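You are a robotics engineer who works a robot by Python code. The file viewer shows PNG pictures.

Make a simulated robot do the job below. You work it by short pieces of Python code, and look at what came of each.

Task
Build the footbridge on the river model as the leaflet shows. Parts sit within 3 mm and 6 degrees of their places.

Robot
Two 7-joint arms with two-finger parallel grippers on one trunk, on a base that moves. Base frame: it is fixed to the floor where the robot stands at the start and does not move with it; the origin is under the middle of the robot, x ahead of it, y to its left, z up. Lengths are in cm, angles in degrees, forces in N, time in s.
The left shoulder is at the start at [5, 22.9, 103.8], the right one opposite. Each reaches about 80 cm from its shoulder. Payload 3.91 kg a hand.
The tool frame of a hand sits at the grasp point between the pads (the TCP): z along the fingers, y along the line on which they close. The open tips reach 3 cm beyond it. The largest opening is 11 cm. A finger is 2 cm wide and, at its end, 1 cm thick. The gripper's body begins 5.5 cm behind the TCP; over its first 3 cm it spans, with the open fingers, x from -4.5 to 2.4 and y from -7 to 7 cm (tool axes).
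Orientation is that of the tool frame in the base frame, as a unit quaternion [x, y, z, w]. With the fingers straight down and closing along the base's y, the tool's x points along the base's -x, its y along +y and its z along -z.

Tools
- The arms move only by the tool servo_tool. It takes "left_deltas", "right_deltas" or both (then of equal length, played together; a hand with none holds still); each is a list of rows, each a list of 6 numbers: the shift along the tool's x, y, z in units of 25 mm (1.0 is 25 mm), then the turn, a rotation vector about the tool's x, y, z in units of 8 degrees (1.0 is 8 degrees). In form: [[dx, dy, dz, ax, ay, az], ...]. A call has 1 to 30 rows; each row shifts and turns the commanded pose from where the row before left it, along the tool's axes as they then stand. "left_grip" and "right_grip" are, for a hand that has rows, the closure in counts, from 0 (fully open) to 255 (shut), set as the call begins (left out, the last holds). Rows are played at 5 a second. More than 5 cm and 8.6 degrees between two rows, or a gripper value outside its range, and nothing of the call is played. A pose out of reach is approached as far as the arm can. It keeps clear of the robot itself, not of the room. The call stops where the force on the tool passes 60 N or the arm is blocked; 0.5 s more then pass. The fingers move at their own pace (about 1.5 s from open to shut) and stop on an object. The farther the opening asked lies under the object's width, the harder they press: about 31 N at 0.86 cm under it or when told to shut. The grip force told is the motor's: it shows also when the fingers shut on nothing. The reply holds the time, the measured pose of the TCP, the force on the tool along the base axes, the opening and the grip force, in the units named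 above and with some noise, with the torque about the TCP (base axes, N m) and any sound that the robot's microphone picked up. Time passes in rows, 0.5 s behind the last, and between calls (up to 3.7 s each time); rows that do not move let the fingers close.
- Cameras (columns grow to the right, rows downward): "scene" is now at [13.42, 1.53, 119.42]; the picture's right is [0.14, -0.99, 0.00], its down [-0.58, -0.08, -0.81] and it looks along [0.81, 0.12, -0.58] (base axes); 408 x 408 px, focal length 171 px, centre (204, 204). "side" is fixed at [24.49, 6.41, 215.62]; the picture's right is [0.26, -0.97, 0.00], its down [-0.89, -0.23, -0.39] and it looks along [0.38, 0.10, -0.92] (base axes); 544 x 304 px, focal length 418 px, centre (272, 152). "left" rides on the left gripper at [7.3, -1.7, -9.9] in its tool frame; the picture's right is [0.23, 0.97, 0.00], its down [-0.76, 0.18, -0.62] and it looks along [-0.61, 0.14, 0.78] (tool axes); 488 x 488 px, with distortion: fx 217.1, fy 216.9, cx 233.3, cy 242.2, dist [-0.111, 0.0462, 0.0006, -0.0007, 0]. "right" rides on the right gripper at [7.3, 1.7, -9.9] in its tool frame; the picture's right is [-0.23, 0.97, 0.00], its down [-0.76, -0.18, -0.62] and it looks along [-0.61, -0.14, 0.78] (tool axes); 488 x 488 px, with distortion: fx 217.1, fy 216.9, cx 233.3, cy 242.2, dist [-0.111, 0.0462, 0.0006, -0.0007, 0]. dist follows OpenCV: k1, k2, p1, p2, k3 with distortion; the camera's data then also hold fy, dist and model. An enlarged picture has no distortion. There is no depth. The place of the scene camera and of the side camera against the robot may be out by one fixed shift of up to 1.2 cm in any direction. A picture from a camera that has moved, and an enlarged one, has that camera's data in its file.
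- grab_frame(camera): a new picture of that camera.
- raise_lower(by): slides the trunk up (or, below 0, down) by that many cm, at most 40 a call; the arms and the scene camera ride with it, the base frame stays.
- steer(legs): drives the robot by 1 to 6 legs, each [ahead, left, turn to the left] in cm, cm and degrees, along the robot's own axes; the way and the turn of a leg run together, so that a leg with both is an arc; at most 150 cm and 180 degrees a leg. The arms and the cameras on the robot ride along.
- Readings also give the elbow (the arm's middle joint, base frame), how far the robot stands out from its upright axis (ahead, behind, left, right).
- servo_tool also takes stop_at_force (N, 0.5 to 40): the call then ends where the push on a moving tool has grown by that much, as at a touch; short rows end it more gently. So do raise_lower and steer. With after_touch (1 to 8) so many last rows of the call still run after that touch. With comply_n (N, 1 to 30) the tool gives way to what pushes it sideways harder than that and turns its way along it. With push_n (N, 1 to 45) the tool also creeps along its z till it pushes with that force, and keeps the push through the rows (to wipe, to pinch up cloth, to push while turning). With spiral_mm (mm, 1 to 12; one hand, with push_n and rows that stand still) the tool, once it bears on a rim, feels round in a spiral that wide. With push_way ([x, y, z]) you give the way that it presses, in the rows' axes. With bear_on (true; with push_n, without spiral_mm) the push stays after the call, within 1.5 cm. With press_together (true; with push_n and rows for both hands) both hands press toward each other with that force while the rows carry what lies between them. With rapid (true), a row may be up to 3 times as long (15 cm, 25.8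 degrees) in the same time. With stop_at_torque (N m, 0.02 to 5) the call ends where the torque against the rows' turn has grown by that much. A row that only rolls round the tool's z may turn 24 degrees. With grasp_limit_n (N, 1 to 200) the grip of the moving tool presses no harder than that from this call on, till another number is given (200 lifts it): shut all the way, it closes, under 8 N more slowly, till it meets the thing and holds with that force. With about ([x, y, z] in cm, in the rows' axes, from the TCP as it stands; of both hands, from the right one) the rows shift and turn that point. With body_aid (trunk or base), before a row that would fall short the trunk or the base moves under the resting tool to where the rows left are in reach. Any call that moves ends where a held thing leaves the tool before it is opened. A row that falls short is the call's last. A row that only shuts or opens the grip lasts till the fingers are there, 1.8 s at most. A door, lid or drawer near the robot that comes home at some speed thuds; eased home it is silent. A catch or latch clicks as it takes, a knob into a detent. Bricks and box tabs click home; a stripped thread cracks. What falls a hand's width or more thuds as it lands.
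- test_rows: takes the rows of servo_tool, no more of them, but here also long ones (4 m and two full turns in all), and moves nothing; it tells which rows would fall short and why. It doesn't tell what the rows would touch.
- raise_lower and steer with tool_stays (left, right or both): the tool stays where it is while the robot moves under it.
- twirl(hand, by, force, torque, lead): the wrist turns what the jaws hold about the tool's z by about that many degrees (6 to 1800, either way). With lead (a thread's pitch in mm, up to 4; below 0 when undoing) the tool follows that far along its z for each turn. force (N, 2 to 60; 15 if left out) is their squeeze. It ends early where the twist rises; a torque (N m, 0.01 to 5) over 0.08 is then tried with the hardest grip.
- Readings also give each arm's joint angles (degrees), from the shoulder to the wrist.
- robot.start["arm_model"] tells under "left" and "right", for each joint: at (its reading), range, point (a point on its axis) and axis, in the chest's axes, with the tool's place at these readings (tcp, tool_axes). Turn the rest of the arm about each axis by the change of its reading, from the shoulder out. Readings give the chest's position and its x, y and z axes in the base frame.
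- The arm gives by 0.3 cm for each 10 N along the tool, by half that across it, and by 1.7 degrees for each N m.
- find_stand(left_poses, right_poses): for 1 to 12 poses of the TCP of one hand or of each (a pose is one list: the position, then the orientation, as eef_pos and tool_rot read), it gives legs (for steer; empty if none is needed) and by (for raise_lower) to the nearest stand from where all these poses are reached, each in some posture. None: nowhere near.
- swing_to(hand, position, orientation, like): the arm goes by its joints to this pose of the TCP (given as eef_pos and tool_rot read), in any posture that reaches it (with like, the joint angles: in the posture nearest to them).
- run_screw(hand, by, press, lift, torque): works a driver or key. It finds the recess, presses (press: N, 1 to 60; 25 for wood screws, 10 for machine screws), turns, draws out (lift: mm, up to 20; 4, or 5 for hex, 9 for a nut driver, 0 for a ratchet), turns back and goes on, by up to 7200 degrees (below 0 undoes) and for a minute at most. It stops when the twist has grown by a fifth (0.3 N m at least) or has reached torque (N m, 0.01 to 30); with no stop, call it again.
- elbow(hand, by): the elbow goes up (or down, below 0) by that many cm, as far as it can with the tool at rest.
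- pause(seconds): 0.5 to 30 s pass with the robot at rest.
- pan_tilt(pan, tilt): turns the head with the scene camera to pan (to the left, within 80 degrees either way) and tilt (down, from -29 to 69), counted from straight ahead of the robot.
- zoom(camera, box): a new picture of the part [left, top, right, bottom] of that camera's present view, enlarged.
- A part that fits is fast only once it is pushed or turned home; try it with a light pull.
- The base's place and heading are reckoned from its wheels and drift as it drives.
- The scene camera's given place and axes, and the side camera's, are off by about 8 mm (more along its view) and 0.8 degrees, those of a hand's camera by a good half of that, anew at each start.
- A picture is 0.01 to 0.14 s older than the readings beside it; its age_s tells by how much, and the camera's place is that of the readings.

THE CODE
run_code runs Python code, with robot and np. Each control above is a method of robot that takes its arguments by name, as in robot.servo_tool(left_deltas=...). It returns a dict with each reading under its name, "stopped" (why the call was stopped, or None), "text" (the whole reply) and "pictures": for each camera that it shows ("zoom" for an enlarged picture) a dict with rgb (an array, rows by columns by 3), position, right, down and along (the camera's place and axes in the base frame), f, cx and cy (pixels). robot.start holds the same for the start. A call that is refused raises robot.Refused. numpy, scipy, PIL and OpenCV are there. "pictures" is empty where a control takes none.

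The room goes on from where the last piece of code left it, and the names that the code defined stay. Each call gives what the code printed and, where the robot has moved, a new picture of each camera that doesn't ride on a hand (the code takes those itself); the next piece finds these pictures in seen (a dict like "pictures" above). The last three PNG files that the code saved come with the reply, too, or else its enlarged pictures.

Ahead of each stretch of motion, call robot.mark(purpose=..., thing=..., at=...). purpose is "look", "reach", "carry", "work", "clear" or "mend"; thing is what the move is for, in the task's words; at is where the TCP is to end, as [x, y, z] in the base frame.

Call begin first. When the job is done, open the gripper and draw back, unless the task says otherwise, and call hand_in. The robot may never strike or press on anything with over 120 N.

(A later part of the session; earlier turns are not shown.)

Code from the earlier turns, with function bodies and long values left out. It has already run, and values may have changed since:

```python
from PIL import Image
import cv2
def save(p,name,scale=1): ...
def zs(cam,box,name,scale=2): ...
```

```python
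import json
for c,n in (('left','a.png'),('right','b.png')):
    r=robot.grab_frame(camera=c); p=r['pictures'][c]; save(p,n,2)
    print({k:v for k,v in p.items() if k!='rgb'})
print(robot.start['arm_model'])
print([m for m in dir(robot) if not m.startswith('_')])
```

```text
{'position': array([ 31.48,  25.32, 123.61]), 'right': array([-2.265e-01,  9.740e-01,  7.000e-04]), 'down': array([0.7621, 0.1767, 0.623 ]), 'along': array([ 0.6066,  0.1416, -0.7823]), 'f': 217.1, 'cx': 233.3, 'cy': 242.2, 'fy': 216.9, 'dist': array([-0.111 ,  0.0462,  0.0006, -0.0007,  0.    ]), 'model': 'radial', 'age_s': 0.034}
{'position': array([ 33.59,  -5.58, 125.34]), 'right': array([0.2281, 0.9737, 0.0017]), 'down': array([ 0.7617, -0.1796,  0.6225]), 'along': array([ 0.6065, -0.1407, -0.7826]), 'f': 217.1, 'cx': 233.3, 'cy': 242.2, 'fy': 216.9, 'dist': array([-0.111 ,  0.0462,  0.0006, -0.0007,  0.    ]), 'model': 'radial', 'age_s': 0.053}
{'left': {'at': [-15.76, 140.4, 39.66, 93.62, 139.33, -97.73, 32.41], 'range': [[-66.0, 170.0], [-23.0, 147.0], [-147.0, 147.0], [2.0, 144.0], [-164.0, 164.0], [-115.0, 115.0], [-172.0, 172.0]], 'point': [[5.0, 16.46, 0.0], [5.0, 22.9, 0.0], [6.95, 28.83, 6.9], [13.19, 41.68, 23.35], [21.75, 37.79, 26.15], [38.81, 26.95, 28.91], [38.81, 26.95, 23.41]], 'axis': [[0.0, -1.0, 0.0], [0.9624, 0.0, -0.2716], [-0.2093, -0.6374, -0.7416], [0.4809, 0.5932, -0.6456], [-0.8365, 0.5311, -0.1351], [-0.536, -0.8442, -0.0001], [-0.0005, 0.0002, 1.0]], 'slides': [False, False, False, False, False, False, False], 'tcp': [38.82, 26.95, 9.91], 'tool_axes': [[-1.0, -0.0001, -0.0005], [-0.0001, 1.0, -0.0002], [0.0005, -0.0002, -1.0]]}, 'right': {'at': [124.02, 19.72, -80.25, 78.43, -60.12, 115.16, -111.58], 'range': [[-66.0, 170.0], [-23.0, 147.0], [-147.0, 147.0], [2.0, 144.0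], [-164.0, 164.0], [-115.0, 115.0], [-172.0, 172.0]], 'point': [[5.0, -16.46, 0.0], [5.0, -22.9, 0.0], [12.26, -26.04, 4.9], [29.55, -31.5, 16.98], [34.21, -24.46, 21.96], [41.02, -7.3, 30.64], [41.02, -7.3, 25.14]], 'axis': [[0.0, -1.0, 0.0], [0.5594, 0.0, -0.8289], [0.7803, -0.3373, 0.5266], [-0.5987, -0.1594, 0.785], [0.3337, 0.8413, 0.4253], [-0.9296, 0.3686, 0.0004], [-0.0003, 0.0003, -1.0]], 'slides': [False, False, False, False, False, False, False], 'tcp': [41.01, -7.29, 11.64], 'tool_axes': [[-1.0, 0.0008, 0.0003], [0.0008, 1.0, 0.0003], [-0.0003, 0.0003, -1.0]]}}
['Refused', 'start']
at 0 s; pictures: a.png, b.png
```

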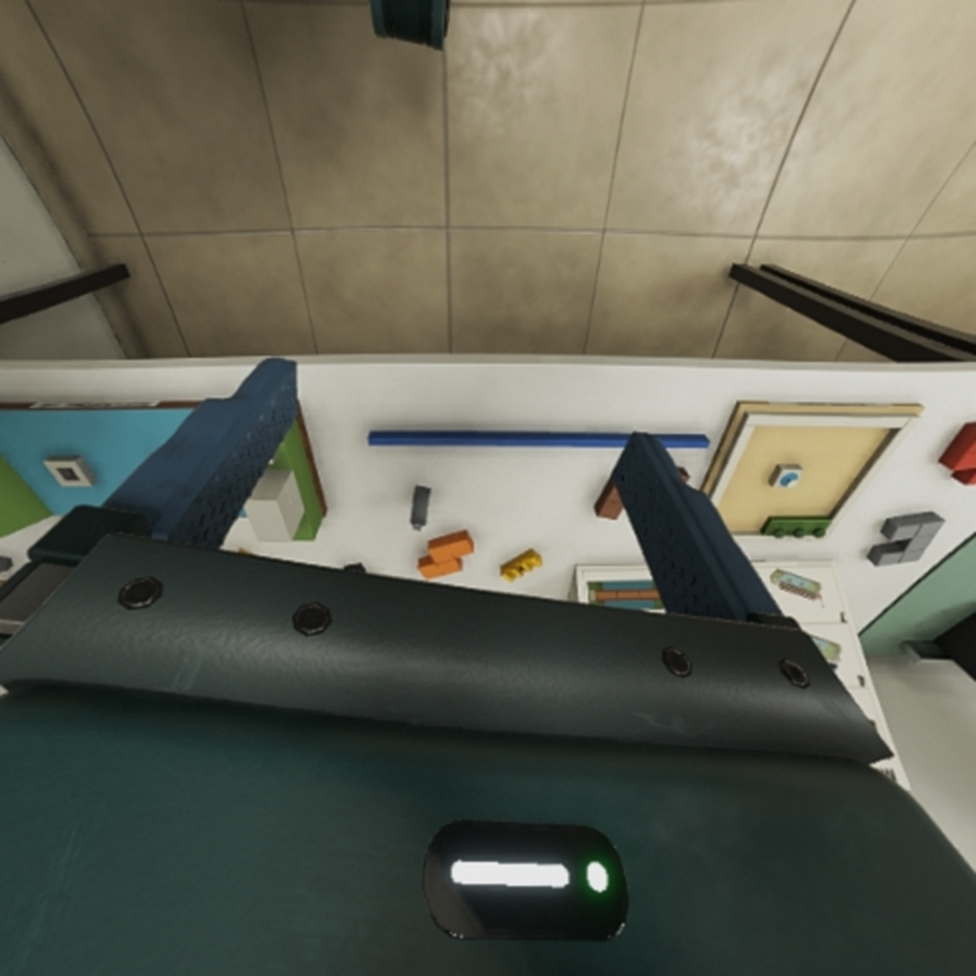

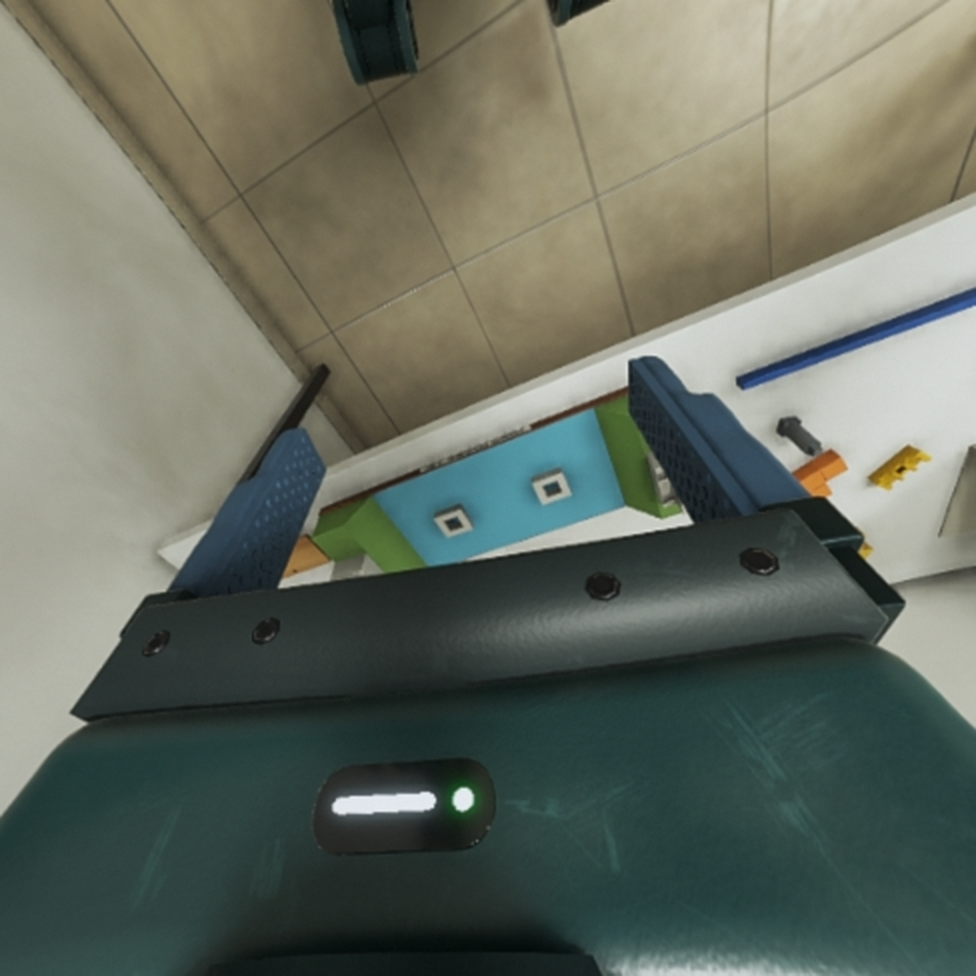

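```python
from scipy.spatial.transform import Rotation as Rot
from scipy.optimize import least_squares
np.set_printoptions(precision=3,suppress=True,linewidth=160)
def ray(p,u,v):
    x=(u-p['cx'])/p['f']; y=(v-p['cy'])/p.get('fy',p['f'])
    if 'dist' in p and p['dist'] is not None and np.any(p['dist']):
        K=np.array([[p['f'],0,p['cx']],[0,p['fy'],p['cy']],[0,0,1.]])
        x,y=cv2.undistortPointsIter(np.array([[[u,v]]],float),K,np.array(p['dist']),None,None,(cv2.TERM_CRITERIA_COUNT|cv2.TERM_CRITERIA_EPS,50,1e-9))[0,0]
    d=np.array(p['right'])*x+np.array(p['down'])*y+np.array(p['along'])
    return np.array(p['position'],float),d/np.linalg.norm(d)
def onz(p,u,v,z):
    o,d=ray(p,u,v); return o+d*(z-o[2])/d[2]
def tri(rays):
    A=np.zeros((3,3));b=np.zeros(3)
    for o,d in rays:
        M=np.eye(3)-np.outer(d,d);A+=M;b+=M@o
    X=np.linalg.solve(A,b)
    return X,[float(np.linalg.norm((np.eye(3)-np.outer(d,d))@(X-o))) for o,d in rays]
Sb=zs('side',[270,140,450,240],None); Sc=zs('side',[330,70,510,170],None); Cc=zs('scene',[180,120,370,230],None)
Sa=zs('side',[180,80,360,180],None); Sd=zs('side',[130,140,310,240],None)
pairs={'sockL':(Sb,(577,476),(485,1000)),'sockR':(Sb,(960,488),(785,986)),'lampS':(Sb,(192,589),(179,1009)),
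'waterFL':(Sb,(354,696),(333,1146)),'waterFR':(Sb,(1190,725),(1040,1107)),'waterBL':(Sb,(354,268),(285,938)),'waterBR':(Sb,(1154,295),(870,912)),
'boardFLbot':(Sb,(107,705),(118,1189)),'boardFRbot':(Sb,(1428,749),(1231,1128)),
'abRtopFR':(Sb,(1513,516),(1247,839)),'abRtopFL':(Sb,(1404,514),(1163,843)),'abLtopFL':(Sb,(122,470),(105,882)),'abLtopFR':(Sb,(231,473),(197,879)),
'bankFR':(Sb,(1475,704),(1277,1015)),
'bulb':(Sc,(204,110),(453,553)),'tableBR':(Sc,(1466,58),(1120,640)),'slab2hole':(Sc,(267,775),(590,867)),'slab2holeB':(Sc,(264,665),(568,829)),
'pierRtop':(Sc,(1062,606),(1077,722)),'railFL':(Sc,(214,444),(502,725)),'railFR':(Sc,(1227,475),(1130,703)),'railBL':(Sc,(208,318),(480,688)),'railBR':(Sc,(1206,348),(1077,668))}
for k,(S,a,b) in pairs.items():
    X,e=tri([ray(S,a[0]/3,a[1]/3),ray(Cc,b[0]/4,b[1]/4)]);print(k,X,np.round(e,2))
```

```text
sockL [70.542 -2.754 83.113] [0.18 0.18]
sockR [ 73.579 -16.362  83.226] [0.2 0.2]
lampS [61.656  9.787 87.201] [0.13 0.13]
waterFL [60.888  3.315 81.573] [0.14 0.14]
waterFR [ 67.289 -25.951  82.049] [0.19 0.19]
waterBL [76.94   6.954 81.785] [0.16 0.16]
waterBR [ 83.333 -22.409  82.134] [0.22 0.22]
boardFLbot [58.704 11.944 80.016] [0.13 0.13]
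boardFRbot [ 69.077 -34.745  80.543] [0.18 0.18]
abRtopFR [ 74.281 -33.251  91.581] [0.14 0.14]
abRtopFL [ 73.412 -29.661  91.568] [0.14 0.14]
abLtopFL [63.896 13.035 91.468] [0.08 0.08]
abLtopFR [64.744  9.431 91.434] [0.05 0.05]
bankFR [ 69.213 -34.404  86.246] [0.16 0.16]
bulb [108.387  -0.321  92.013] [0.02 0.02]
tableBR [132.072 -51.644  80.799] [0.1 0.1]
slab2hole [86.347 -8.71  82.066] [0.08 0.08]
slab2holeB [90.903 -7.792 82.023] [0.08 0.08]
pierRtop [ 98.468 -35.783  86.987] [0.05 0.05]
railFL [98.253 -3.919 84.984] [0.05 0.05]
railFR [106.755 -42.017  85.21 ] [0.07 0.07]
railBL [103.608  -2.649  85.162] [0.03 0.03]
railBR [112.132 -40.664  85.36 ] [0.01 0.01]
at 0 s; pictures: 017_zoom.png, 018_zoom.png, 019_zoom.png
```

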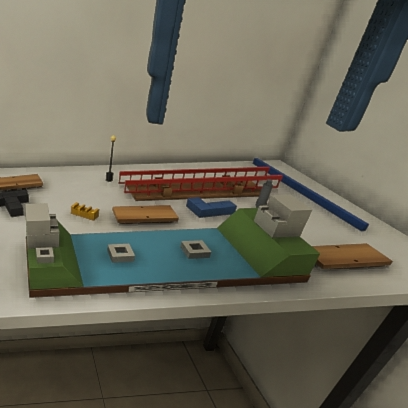

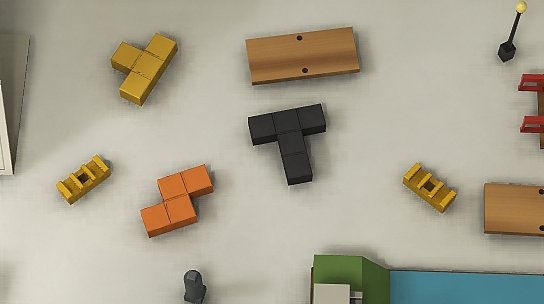

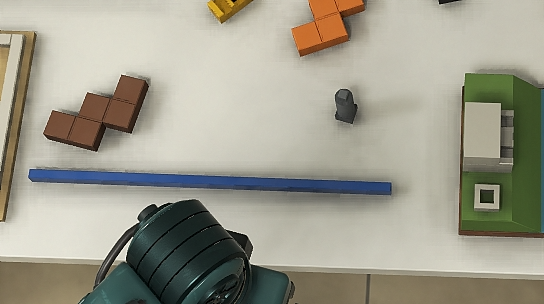

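```python
def zc(cam,u,v,k=6):
    W,H={'side':(544,304),'scene':(408,408),'left':(488,488),'right':(488,488)}[cam]
    w,h=W/k,H/k
    l=min(max(u-w/2,0),W-w); t=min(max(v-h/2,0),H-h)
    return robot.zoom(camera=cam,box=[l,t,l+w,t+h])['pictures']['zoom']
def tile(ps,name,scale=2,cols=2):
    ims=[Image.fromarray(np.asarray(p['rgb']).astype(np.uint8)) for p in ps]
    ims=[i.resize((int(i.width*scale),int(i.height*scale)),Image.LANCZOS) for i in ims]
    w=max(i.width for i in ims);h=max(i.height for i in ims)
    rows=(len(ims)+cols-1)//cols
    o=Image.new('RGB',(w*cols,h*rows))
    for k,i in enumerate(ims): o.paste(i,((k%cols)*w,(k//cols)*h))
    o.save(name)
P1=[zc('scene',159,191,12),zc('scene',219,178,12),zc('scene',345,199,8),zc('scene',308,180,10)]
tile(P1,'a.png')
P2=[zc('side',244,175,12),zc('side',322,142,12),zc('side',443,142,12),zc('side',425,189,10)]
tile(P2,'b.png',1.5)
P3=[zc('scene',132,181,12),zc('scene',231,155,10),zc('scene',255,165,8),zc('scene',188,165,10)]
tile(P3,'c.png')
```

```text
at 0 s; pictures: a.png, b.png, c.png
```

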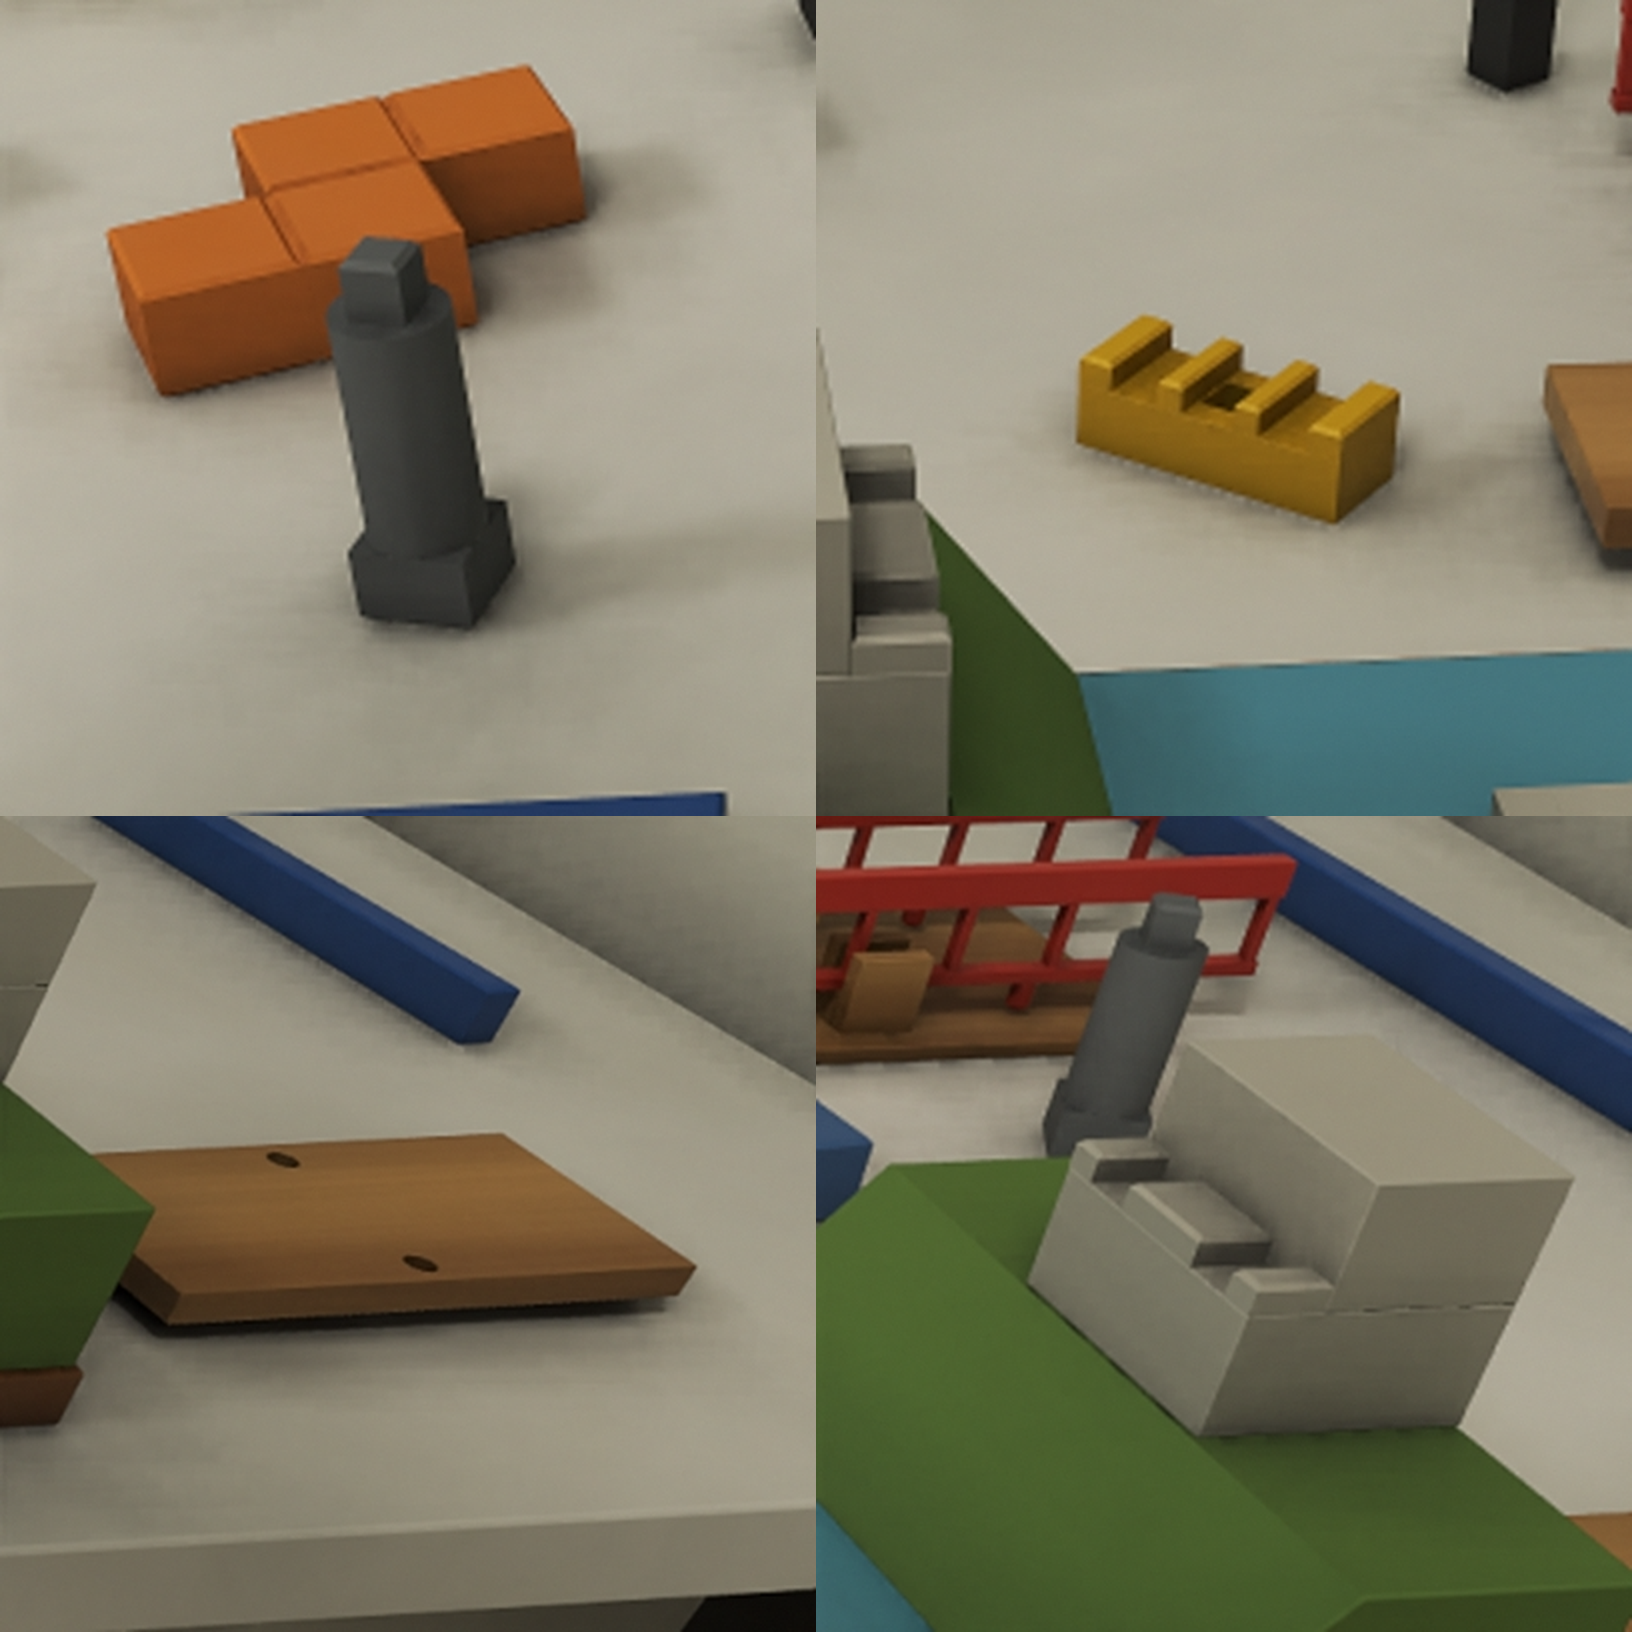

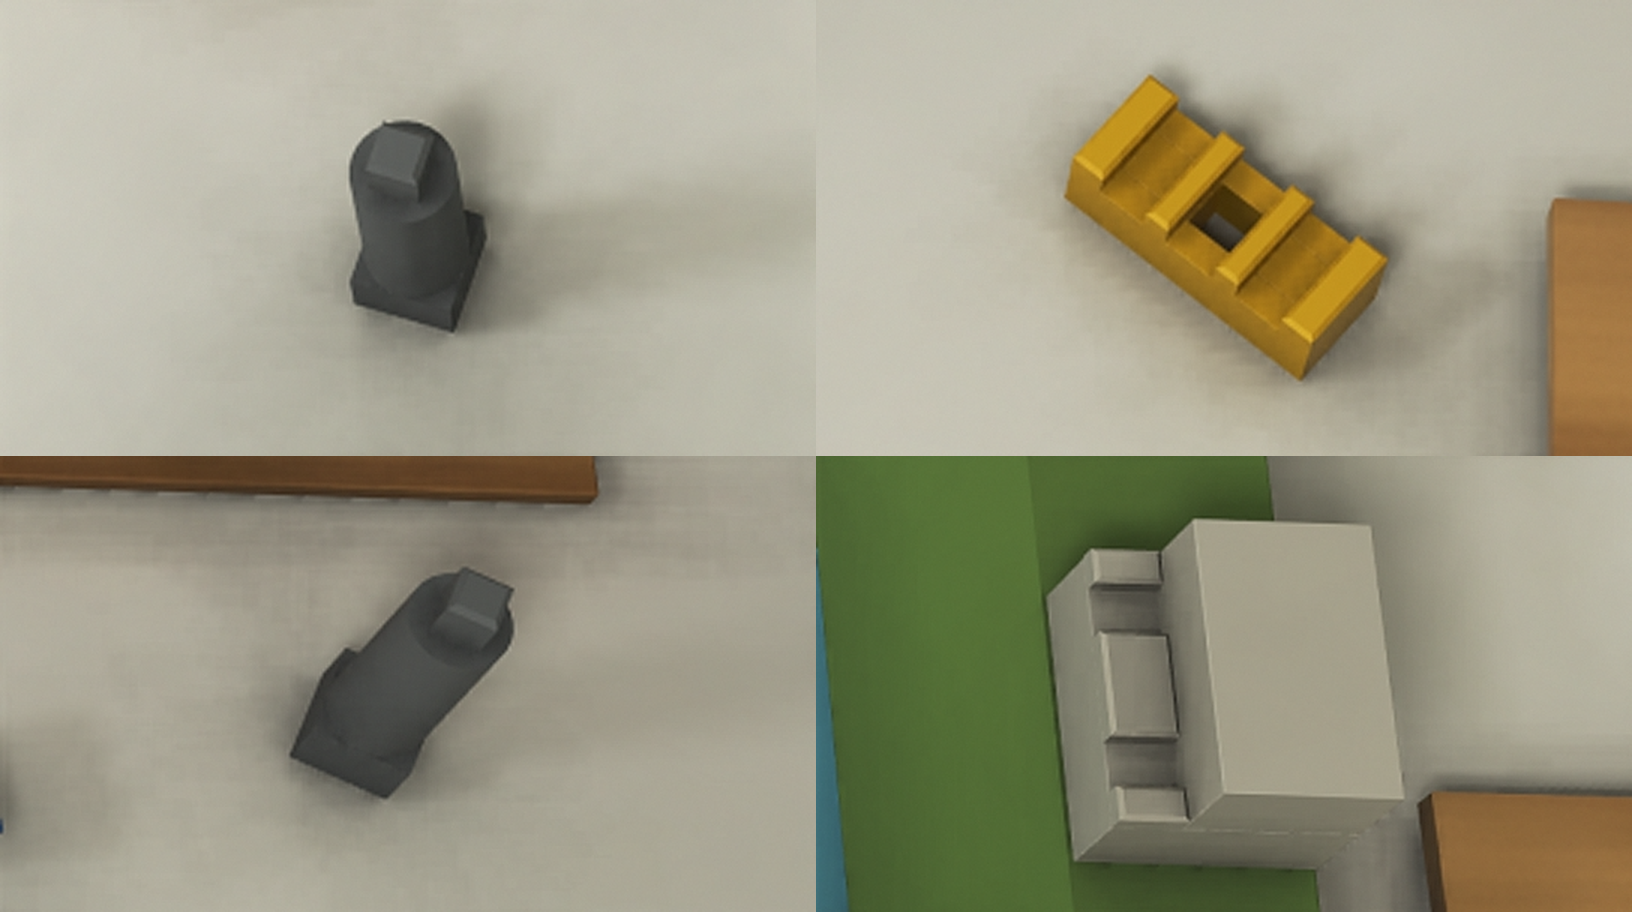

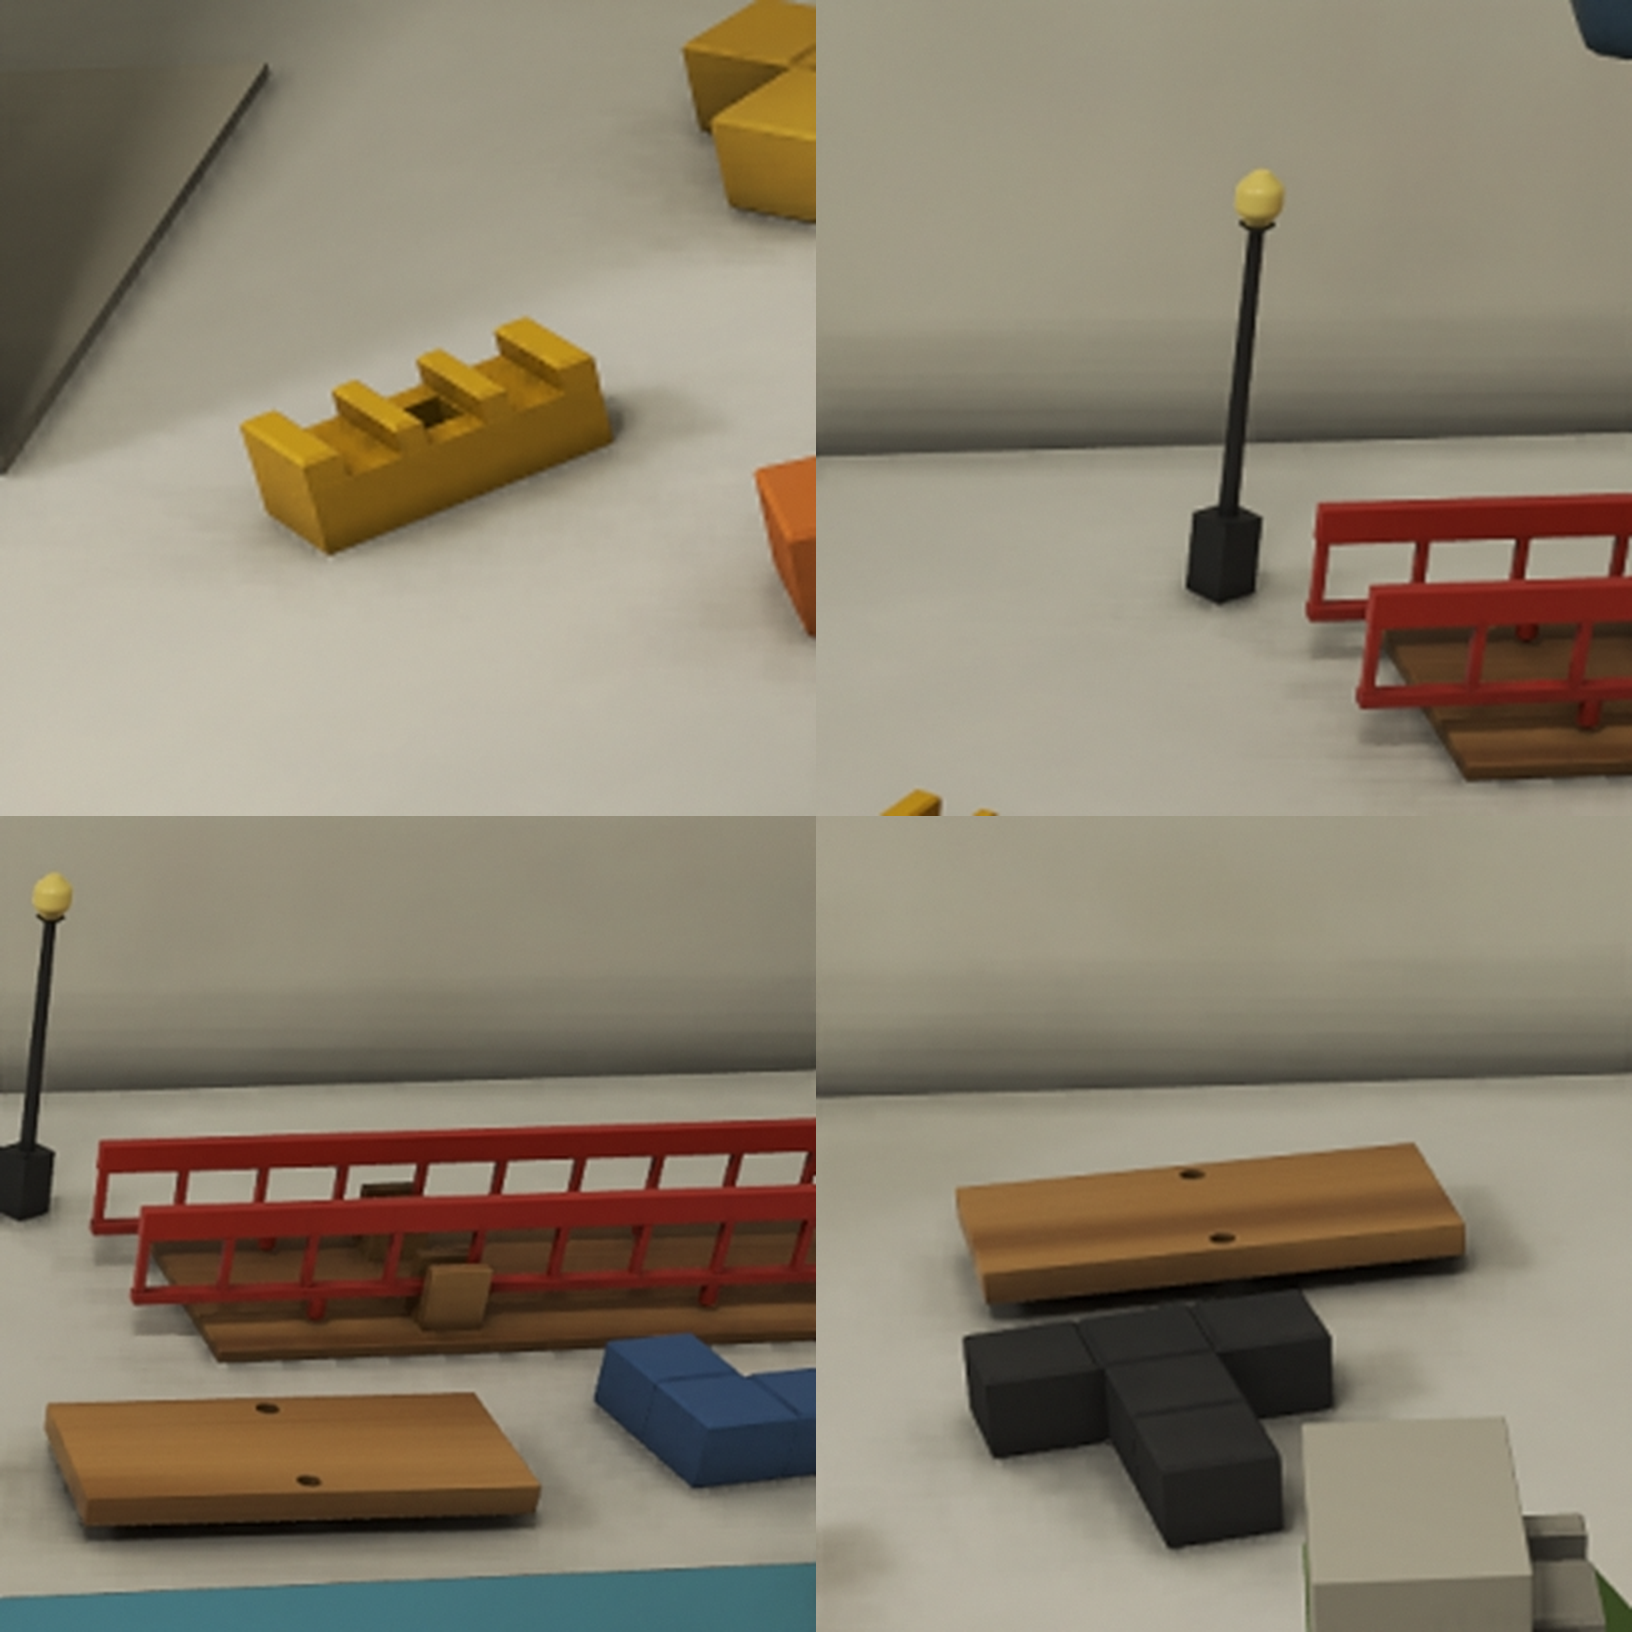

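```python
src=r'''
import numpy as np, cv2
from PIL import Image
from scipy.spatial.transform import Rotation as Rot
from scipy.optimize import least_squares
from scipy.ndimage import map_coordinates, gaussian_filter
from scipy.spatial import ConvexHull
def T6(v):
    T=np.eye(4); T[:3,3]=v[:3]; T[:3,:3]=Rot.from_euler('xyz',v[3:6],degrees=True).as_matrix(); return T
def V6(T): return np.r_[T[:3,3],Rot.from_matrix(T[:3,:3]).as_euler('xyz',degrees=True)]
def inv(T): return np.linalg.inv(T)
def ap(T,P): return np.asarray(P,float)@T[:3,:3].T+T[:3,3]
def Tnom(p):
    if '_T' not in p:
        R=np.c_[p['right'],p['down'],p['along']]; U,_,Vt=np.linalg.svd(R)
        T=np.eye(4);T[:3,:3]=U@Vt;T[:3,3]=p['position']; p['_T']=T
    return p['_T']
def proj(p,Tc,P):
    Q=(np.asarray(P,float)-Tc[:3,3])@Tc[:3,:3]
    return np.stack([Q[...,0]/Q[...,2]*p['f']+p['cx'],Q[...,1]/Q[...,2]*p.get('fy',p['f'])+p['cy']],-1),Q[...,2]
def rayT(p,Tc,u,v):
    d=Tc[:3,:3]@np.array([(u-p['cx'])/p['f'],(v-p['cy'])/p.get('fy',p['f']),1.]); return Tc[:3,3].copy(),d/np.linalg.norm(d)
_BE=np.array([(0,1),(2,3),(4,5),(6,7),(0,2),(1,3),(4,6),(5,7),(0,4),(1,5),(2,6),(3,7)])
def boxv(x0,x1,y0,y1,z0,z1): return np.array([(x,y,z) for x in (x0,x1) for y in (y0,y1) for z in (z0,z1)],float)
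def boxe(*a): return boxv(*a)[_BE]
def rect(x0,x1,y0,y1,z):
    v=np.array([(x0,y0,z),(x1,y0,z),(x1,y1,z),(x0,y1,z)],float); return np.stack([v,np.roll(v,-1,0)],1)
def circ(x,y,z,r,n=16):
    a=np.arange(n)*2*np.pi/n; r=r*(1+(1/np.cos(np.pi/n)-1)*0.8)
    v=np.c_[x+r*np.cos(a),y+r*np.sin(a),np.full(n,z)]; return np.stack([v,np.roll(v,-1,0)],1)
def cylv(x,y,z0,z1,r,n=12):
    a=np.arange(n)*2*np.pi/n
    return np.r_[np.c_[x+r*np.cos(a),y+r*np.sin(a),np.full(n,z0)],np.c_[x+r*np.cos(a),y+r*np.sin(a),np.full(n,z1)]]
def cyls(c,x,y,z0,z1,r,r1=None):
    if r1 is None: r1=r
    d=np.array([c[0]-x,c[1]-y]);L=max(np.linalg.norm(d),r*1.01);a0=np.arctan2(d[1],d[0]);da=np.arccos(r/L)
    return np.array([[(x+r*np.cos(a),y+r*np.sin(a),z0),(x+r1*np.cos(a),y+r1*np.sin(a),z1)] for a in (a0+da,a0-da)])
def hidden(c,P,solids,eps=0.012):
    H=np.zeros(len(P),bool); D=c-P
    for v in solids:
        eq=ConvexHull(v).equations
        a=P@eq[:,:3].T+eq[:,3]+eps; b=D@eq[:,:3].T
        with np.errstate(divide='ignore',invalid='ignore'): t=-a/b
        t0=np.where(b<0,t,-np.inf).max(1); t1=np.where(b>0,t,np.inf).min(1)
        par=((b==0)&(a>0)).any(1)
        H|=(np.maximum(t0,0)<np.minimum(t1,1))&~par
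    return H
def samples(p,Tc,E,solids,step=5,margin=4,mask=None):
    h,w=p['rgb'].shape[:2]
    uv,z=proj(p,Tc,E); I=[];Tt=[]
    for i in range(len(E)):
        if z[i].max()<1: continue
        L=np.linalg.norm(uv[i,1]-uv[i,0]) if z[i].min()>1 else 3000
        n=int(min(max(L/step,1),1500))
        I.append(np.full(n,i));Tt.append((np.arange(n)+.5)/n)
    if not I: return np.zeros(0,int),np.zeros(0),np.zeros((0,2)),np.zeros((0,2))
    I=np.concatenate(I);Tt=np.concatenate(Tt)
    P=E[I,0]+(E[I,1]-E[I,0])*Tt[:,None]; q,zz=proj(p,Tc,P)
    ok=(zz>1)&(q[:,0]>margin)&(q[:,0]<w-margin)&(q[:,1]>margin)&(q[:,1]<h-margin)
    I,Tt,P,q=I[ok],Tt[ok],P[ok],q[ok]
    if len(I):
        ok=~hidden(Tc[:3,3],P,solids)
        if mask is not None: ok&=~mask[q[:,1].astype(int),q[:,0].astype(int)]
        I,Tt,P,q=I[ok],Tt[ok],P[ok],q[ok]
    q2,_=proj(p,Tc,P+(E[I,1]-E[I,0])*1e-3); d=q2-q; d/=np.linalg.norm(d,axis=1,keepdims=True)+1e-12
    return I,Tt,q,np.c_[-d[:,1],d[:,0]]
def search(p,q,n,R,thr=2.0):
    if '_g' not in p:
        p['_g']=[gaussian_filter(np.sqrt(p['rgb'][...,k].astype(np.float32)+4)*20,0.8) for k in range(3)]
    s=np.arange(-R-1,R+1.01,0.5); t=np.c_[n[:,1],-n[:,0]]; G=0
    for g in p['_g']:
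        v=0
        for o in (-1.5,0,1.5):
            X=q[:,None,:]+s[None,:,None]*n[:,None,:]+o*t[:,None,:]-0.5
            v=v+map_coordinates(g,[X[...,1],X[...,0]],order=1,mode='nearest')/3
        G=G+(v[:,2:]-v[:,:-2])**2
    G=np.sqrt(G/3); s=s[1:-1]
    pk=np.zeros_like(G,bool); pk[:,1:-1]=(G[:,1:-1]>=G[:,:-2])&(G[:,1:-1]>G[:,2:])
    sc=np.where(pk,G*np.exp(-0.5*(s/(R*0.8))**2),0); k=np.clip(sc.argmax(1),1,len(s)-2); a=np.arange(len(q))
    g0,g1,g2=G[a,k-1],G[a,k],G[a,k+1]; den=g0-2*g1+g2
    off=np.clip(np.where(den<-1e-6,0.5*(g0-g2)/np.minimum(den,-1e-6),0),-1,1)
    return q+(s[k]+0.5*off)[:,None]*n,(sc.max(1)>0)&(g1>thr),g1
def fit(par,free,pics,camf,geo,Rs=(8,4,2.5),prior=None,step=5,thr=2.5,verbose=True,extra=None):
    """par: dict; free: list of name or (name,[idx]); camf(par,p)->Tc; geo(par,c,p,need_solids)->(E,solids)"""
    par={k:(np.array(v,float) if np.ndim(v) else float(v)) for k,v in par.items()}
    keys=[]
    for f in free:
        if isinstance(f,str): keys+=[(f,None)] if np.ndim(par[f])==0 else [(f,i) for i in range(len(par[f]))]
        else: keys+=[(f[0],i) for i in f[1]]
    def get(P): return np.array([P[k] if i is None else P[k][i] for k,i in keys])
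    def put(x):
        P={k:(v.copy() if np.ndim(v) else v) for k,v in par.items()}
        for (k,i),v in zip(keys,x):
            if i is None:P[k]=v
            else:P[k][i]=v
        return P
    x0=get(par); x=x0.copy(); prior=prior or {}
    sg=np.array([(prior[k] if np.ndim(prior[k])==0 else prior[k][i]) if k in prior else 3.0 for k,i in keys])
    for R in Rs:
        P=put(x); M=[]
        for p in pics:
            Tc=camf(P,p); E,S=geo(P,Tc[:3,3],p,True)
            I,Tt,q,n=samples(p,Tc,E,S,step,mask=p.get('_mask'))
            if len(I)==0: p['_m']=np.zeros((0,2)); continue
            m,ok,g=search(p,q,n,R,thr); p['_m']=m[ok]
            if ok.any(): M.append((p,I[ok],Tt[ok],m[ok],n[ok],np.clip(g[ok]/10,0.3,1)))
        def res(x,split=False):
            P=put(x); o=[]
            for p,I,Tt,m,n,w in M:
                Tc=camf(P,p);E,_=geo(P,Tc[:3,3],p,False)
                q,_=proj(p,Tc,E[I,0]+(E[I,1]-E[I,0])*Tt[:,None]); o.append(((q-m)*n).sum(1)*w)
            if split: return o
            return np.concatenate(o+[np.zeros(0)])
        def pri(x): return np.r_[(x-x0)/sg,extra(put(x)) if extra else []]
        for it in range(3):
            r=res(x); J=np.stack([(res(x+1e-3*e)-r)/1e-3 for e in np.eye(len(x))],1)
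            rp=pri(x); Jp=np.stack([(pri(x+1e-3*e)-rp)/1e-3 for e in np.eye(len(x))],1)
            dx=np.zeros(len(x))
            for j in range(8):
                w=1/(1+((r+J@dx)/max(R/5,0.5))**2)
                A=(J.T*w)@J+Jp.T@Jp; dx=-np.linalg.solve(A,(J.T*w)@r+Jp.T@rp)
            x=x+dx
            if np.abs(dx).max()<0.05: break
    sd=np.sqrt(np.diag(np.linalg.inv(A)))
    if verbose: print('n,med|r|:',[(len(o),round(float(np.median(np.abs(o))),2)) for o in res(x,True)])
    P=put(x); fit.sd={(k if i is None else f'{k}{i}'):round(float(s),3) for (k,i),s in zip(keys,sd)}
    return P
def overlay(p,Tc,E,S,scale=2,meas=False,col=(255,0,255)):
    im=cv2.resize(np.asarray(p['rgb']).astype(np.uint8),None,fx=scale,fy=scale,interpolation=cv2.INTER_CUBIC)
    I,Tt,q,n=samples(p,Tc,E,S,3,1)
    for a in q: cv2.circle(im,(int(round((a[0]*scale-.5)*8)),int(round((a[1]*scale-.5)*8))),6,col,-1,cv2.LINE_AA,3)
    if meas and '_m' in p:
        for a in p['_m']: im[int(np.clip(a[1]*scale,0,im.shape[0]-1)),int(np.clip(a[0]*scale,0,im.shape[1]-1))]=(0,255,0)
    return {'rgb':im}
'''
open('geo.py','w').write(src); exec(src)
# test of the noise in camera poses
for i in range(3):
    r=robot.grab_frame(camera='left'); print(r['pictures']['left']['position'],r['pictures']['left']['along'],r.get('left_eef_pos'))
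print(r.keys())
TBW=T6([72.06,-9.56,80.2,0,0,12.4])
for k,(S,a,b) in pairs.items():
    X,e=tri([ray(S,a[0]/3,a[1]/3),ray(Cc,b[0]/4,b[1]/4)]);print(k,ap(inv(TBW),X))
save(r['pictures']['left'],'a.png',0.2)
```

```text
[ 31.48  25.32 123.61] [ 0.607  0.142 -0.782] None
[ 31.48  25.32 123.61] [ 0.607  0.142 -0.782] None
[ 31.48  25.32 123.61] [ 0.607  0.142 -0.782] None
dict_keys(['stopped', 'text', 'taken', 'pictures'])
sockL [-0.021  6.973  2.913]
sockR [ 0.023 -6.969  3.026]
lampS [-6.007 21.13   7.001]
waterFL [-8.147 14.974  1.373]
waterFR [ -8.179 -14.984   1.849]
waterBL [ 8.312 15.081  1.585]
waterBR [  8.251 -14.97    1.934]
boardFLbot [-8.427 23.871 -0.184]
boardFRbot [ -8.321 -23.957   0.343]
abRtopFR [ -2.919 -23.615  11.381]
abRtopFL [ -2.996 -19.923  11.368]
abLtopFL [-3.121 23.821 11.268]
abLtopFR [-3.067 20.119 11.234]
bankFR [ -8.115 -23.653   6.046]
bulb [37.464  1.223 11.813]
tableBR [ 49.576 -53.989   0.599]
slab2hole [14.136 -2.237  1.866]
slab2holeB [18.783 -2.319  1.823]
pierRtop [ 20.161 -31.282   6.787]
railFL [26.794 -0.115  4.784]
railFR [ 26.916 -39.151   5.01 ]
railBL [32.296 -0.024  4.962]
railBR [ 32.458 -38.984   5.16 ]
at 0 s; pictures: a.png
```

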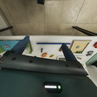

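```python
SZ={'side':(544,304),'scene':(408,408),'left':(488,488),'right':(488,488)}
D=dict(bx=8.5,by=24.,bz=1.4,wx=8.2,wy=15.,wz=1.5,ky0=18.6,ky1=23.7,kz=5.8,ax=3.,ay0=18.6,ay1=20.,ay2=23.7,az0=8.8,az1=11.2,
 so=2.,si=1.05,sz=2.8,sy=7.,lx=-6.,ly=21.15,lo=1.35,li=.75,lz=7.,g0=1.05,g1=2.3,rz=9.35)
def model_geo(P,sol=True):
    g=type('o',(),P); E=[];S=[]
    def B(*a): E.append(boxe(*a));S.append(boxv(*a))
    B(-g.bx,g.bx,-g.by,g.by,0,g.bz)
    E.append(rect(-g.wx,g.wx,-g.wy,g.wy,g.wz)); S.append(boxv(-g.wx,g.wx,-g.wy,g.wy,g.bz-.3,g.wz))
    for s in (1,-1):
        pr=[(g.wy,g.wz),(g.ky0,g.kz),(g.ky1,g.kz),(g.ky1,g.bz)]
        v=np.array([(x,s*y,z) for x in (-g.wx,g.wx) for y,z in pr]); S.append(v)
        E.append(v[np.array([(0,1),(1,2),(2,3),(4,5),(5,6),(6,7),(1,5),(2,6),(3,7)])])
        B(-g.ax,g.ax,s*g.ay0,s*g.ay2,g.kz,g.az0); B(-g.ax,g.ax,s*g.ay1,s*g.ay2,g.az0,g.az1)
        for x0,x1 in ((-g.ax,-g.g1),(-g.g0,g.g0),(g.g1,g.ax)): S.append(boxv(x0,x1,s*g.ay0,s*g.ay1,g.az0,g.rz))
        B(-g.so,g.so,s*g.sy-g.so,s*g.sy+g.so,g.wz,g.sz); E.append(rect(-g.si,g.si,s*g.sy-g.si,s*g.sy+g.si,g.sz))
    B(g.lx-g.lo,g.lx+g.lo,g.ly-g.lo,g.ly+g.lo,g.kz,g.lz); E.append(rect(g.lx-g.li,g.lx+g.li,g.ly-g.li,g.ly+g.li,g.lz))
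    return np.concatenate(E),S
par=dict(D); par['side']=V6(inv(TBW)@Tnom(Sb)); par['scene0']=V6(inv(TBW)@Tnom(Cc))
def zw(cam,Tc,X,k,key=None):
    base={'side':dict(f=417.6,cx=272,cy=152),'scene':dict(f=170.75,cx=204,cy=204)}[cam]
    q,_=proj(base,Tc,X); p=zc(cam,q[0],q[1],k); p['cam']=cam; p['key']=key or cam; return p
camf=lambda P,p:T6(P[p['key']])
MP=[zw('side',T6(par['side']),X,5) for X in ([0,14,4],[0,-14,4])]+[zw('scene',T6(par['scene0']),X,7,'scene0') for X in ([0,16,4],[0,0,3],[0,-17,5])]
geo=lambda P,c,p,s:model_geo(P)
par=fit(par,['side','scene0'],MP,camf,geo,Rs=(10,6,4))
par=fit(par,['side','scene0']+[k for k in D if k!='sy'],MP,camf,geo,Rs=(5,3,2,2),prior={k:.3 for k in D})
print({k:round(par[k],3) for k in D}); print(par['side'],par['scene0']); print(fit.sd)
tile([overlay(p,camf(par,p),*model_geo(par)) for p in (MP[0],MP[1])],'a.png',1,1)
tile([overlay(p,camf(par,p),*model_geo(par)) for p in (MP[2],MP[4])],'b.png',1,2)
```

```text
n,med|r|: [(985, 0.62), (760, 0.59), (850, 0.79), (602, 0.51), (631, 0.58)]
n,med|r|: [(968, 0.21), (750, 0.18), (831, 0.24), (597, 0.13), (641, 0.21)]
{'bx': np.float64(8.31), 'by': np.float64(23.985), 'bz': np.float64(1.709), 'wx': np.float64(8.306), 'wy': np.float64(15.045), 'wz': np.float64(1.705), 'ky0': np.float64(18.519), 'ky1': np.float64(23.79), 'kz': np.float64(6.034), 'ax': np.float64(2.987), 'ay0': np.float64(18.627), 'ay1': np.float64(20.062), 'ay2': np.float64(23.84), 'az0': np.float64(8.707), 'az1': np.float64(11.252), 'so': np.float64(2.004), 'si': np.float64(1.03), 'sz': np.float64(2.968), 'sy': 7.0, 'lx': np.float64(-5.995), 'ly': np.float64(21.197), 'lo': np.float64(1.305), 'li': np.float64(0.731), 'lz': np.float64(7.272), 'g0': np.float64(1.05), 'g1': np.float64(2.3), 'rz': np.float64(9.35)}
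[ -42.478   26.074  135.827 -157.045   -0.021  -88.035] [ -53.867   24.462   39.401 -126.003   -0.193  -95.044]
{'side0': 0.135, 'side1': 0.136, 'side2': 0.113, 'side3': 0.056, 'side4': 0.055, 'side5': 0.02, 'scene00': 0.048, 'scene01': 0.043, 'scene02': 0.047, 'scene03': 0.029, 'scene04': 0.024, 'scene05': 0.032, 'bx': 0.008, 'by': 0.018, 'bz': 0.007, 'wx': 0.007, 'wy': 0.012, 'wz': 0.007, 'ky0': 0.016, 'ky1': 0.018, 'kz': 0.011, 'ax': 0.007, 'ay0': 0.016, 'ay1': 0.016, 'ay2': 0.018, 'az0': 0.017, 'az1': 0.014, 'so': 0.005, 'si': 0.007, 'sz': 0.009, 'lx': 0.018, 'ly': 0.017, 'lo': 0.007, 'li': 0.012, 'lz': 0.02, 'g0': 0.3, 'g1': 0.3, 'rz': 0.3}
at 0 s; pictures: a.png, b.png
```

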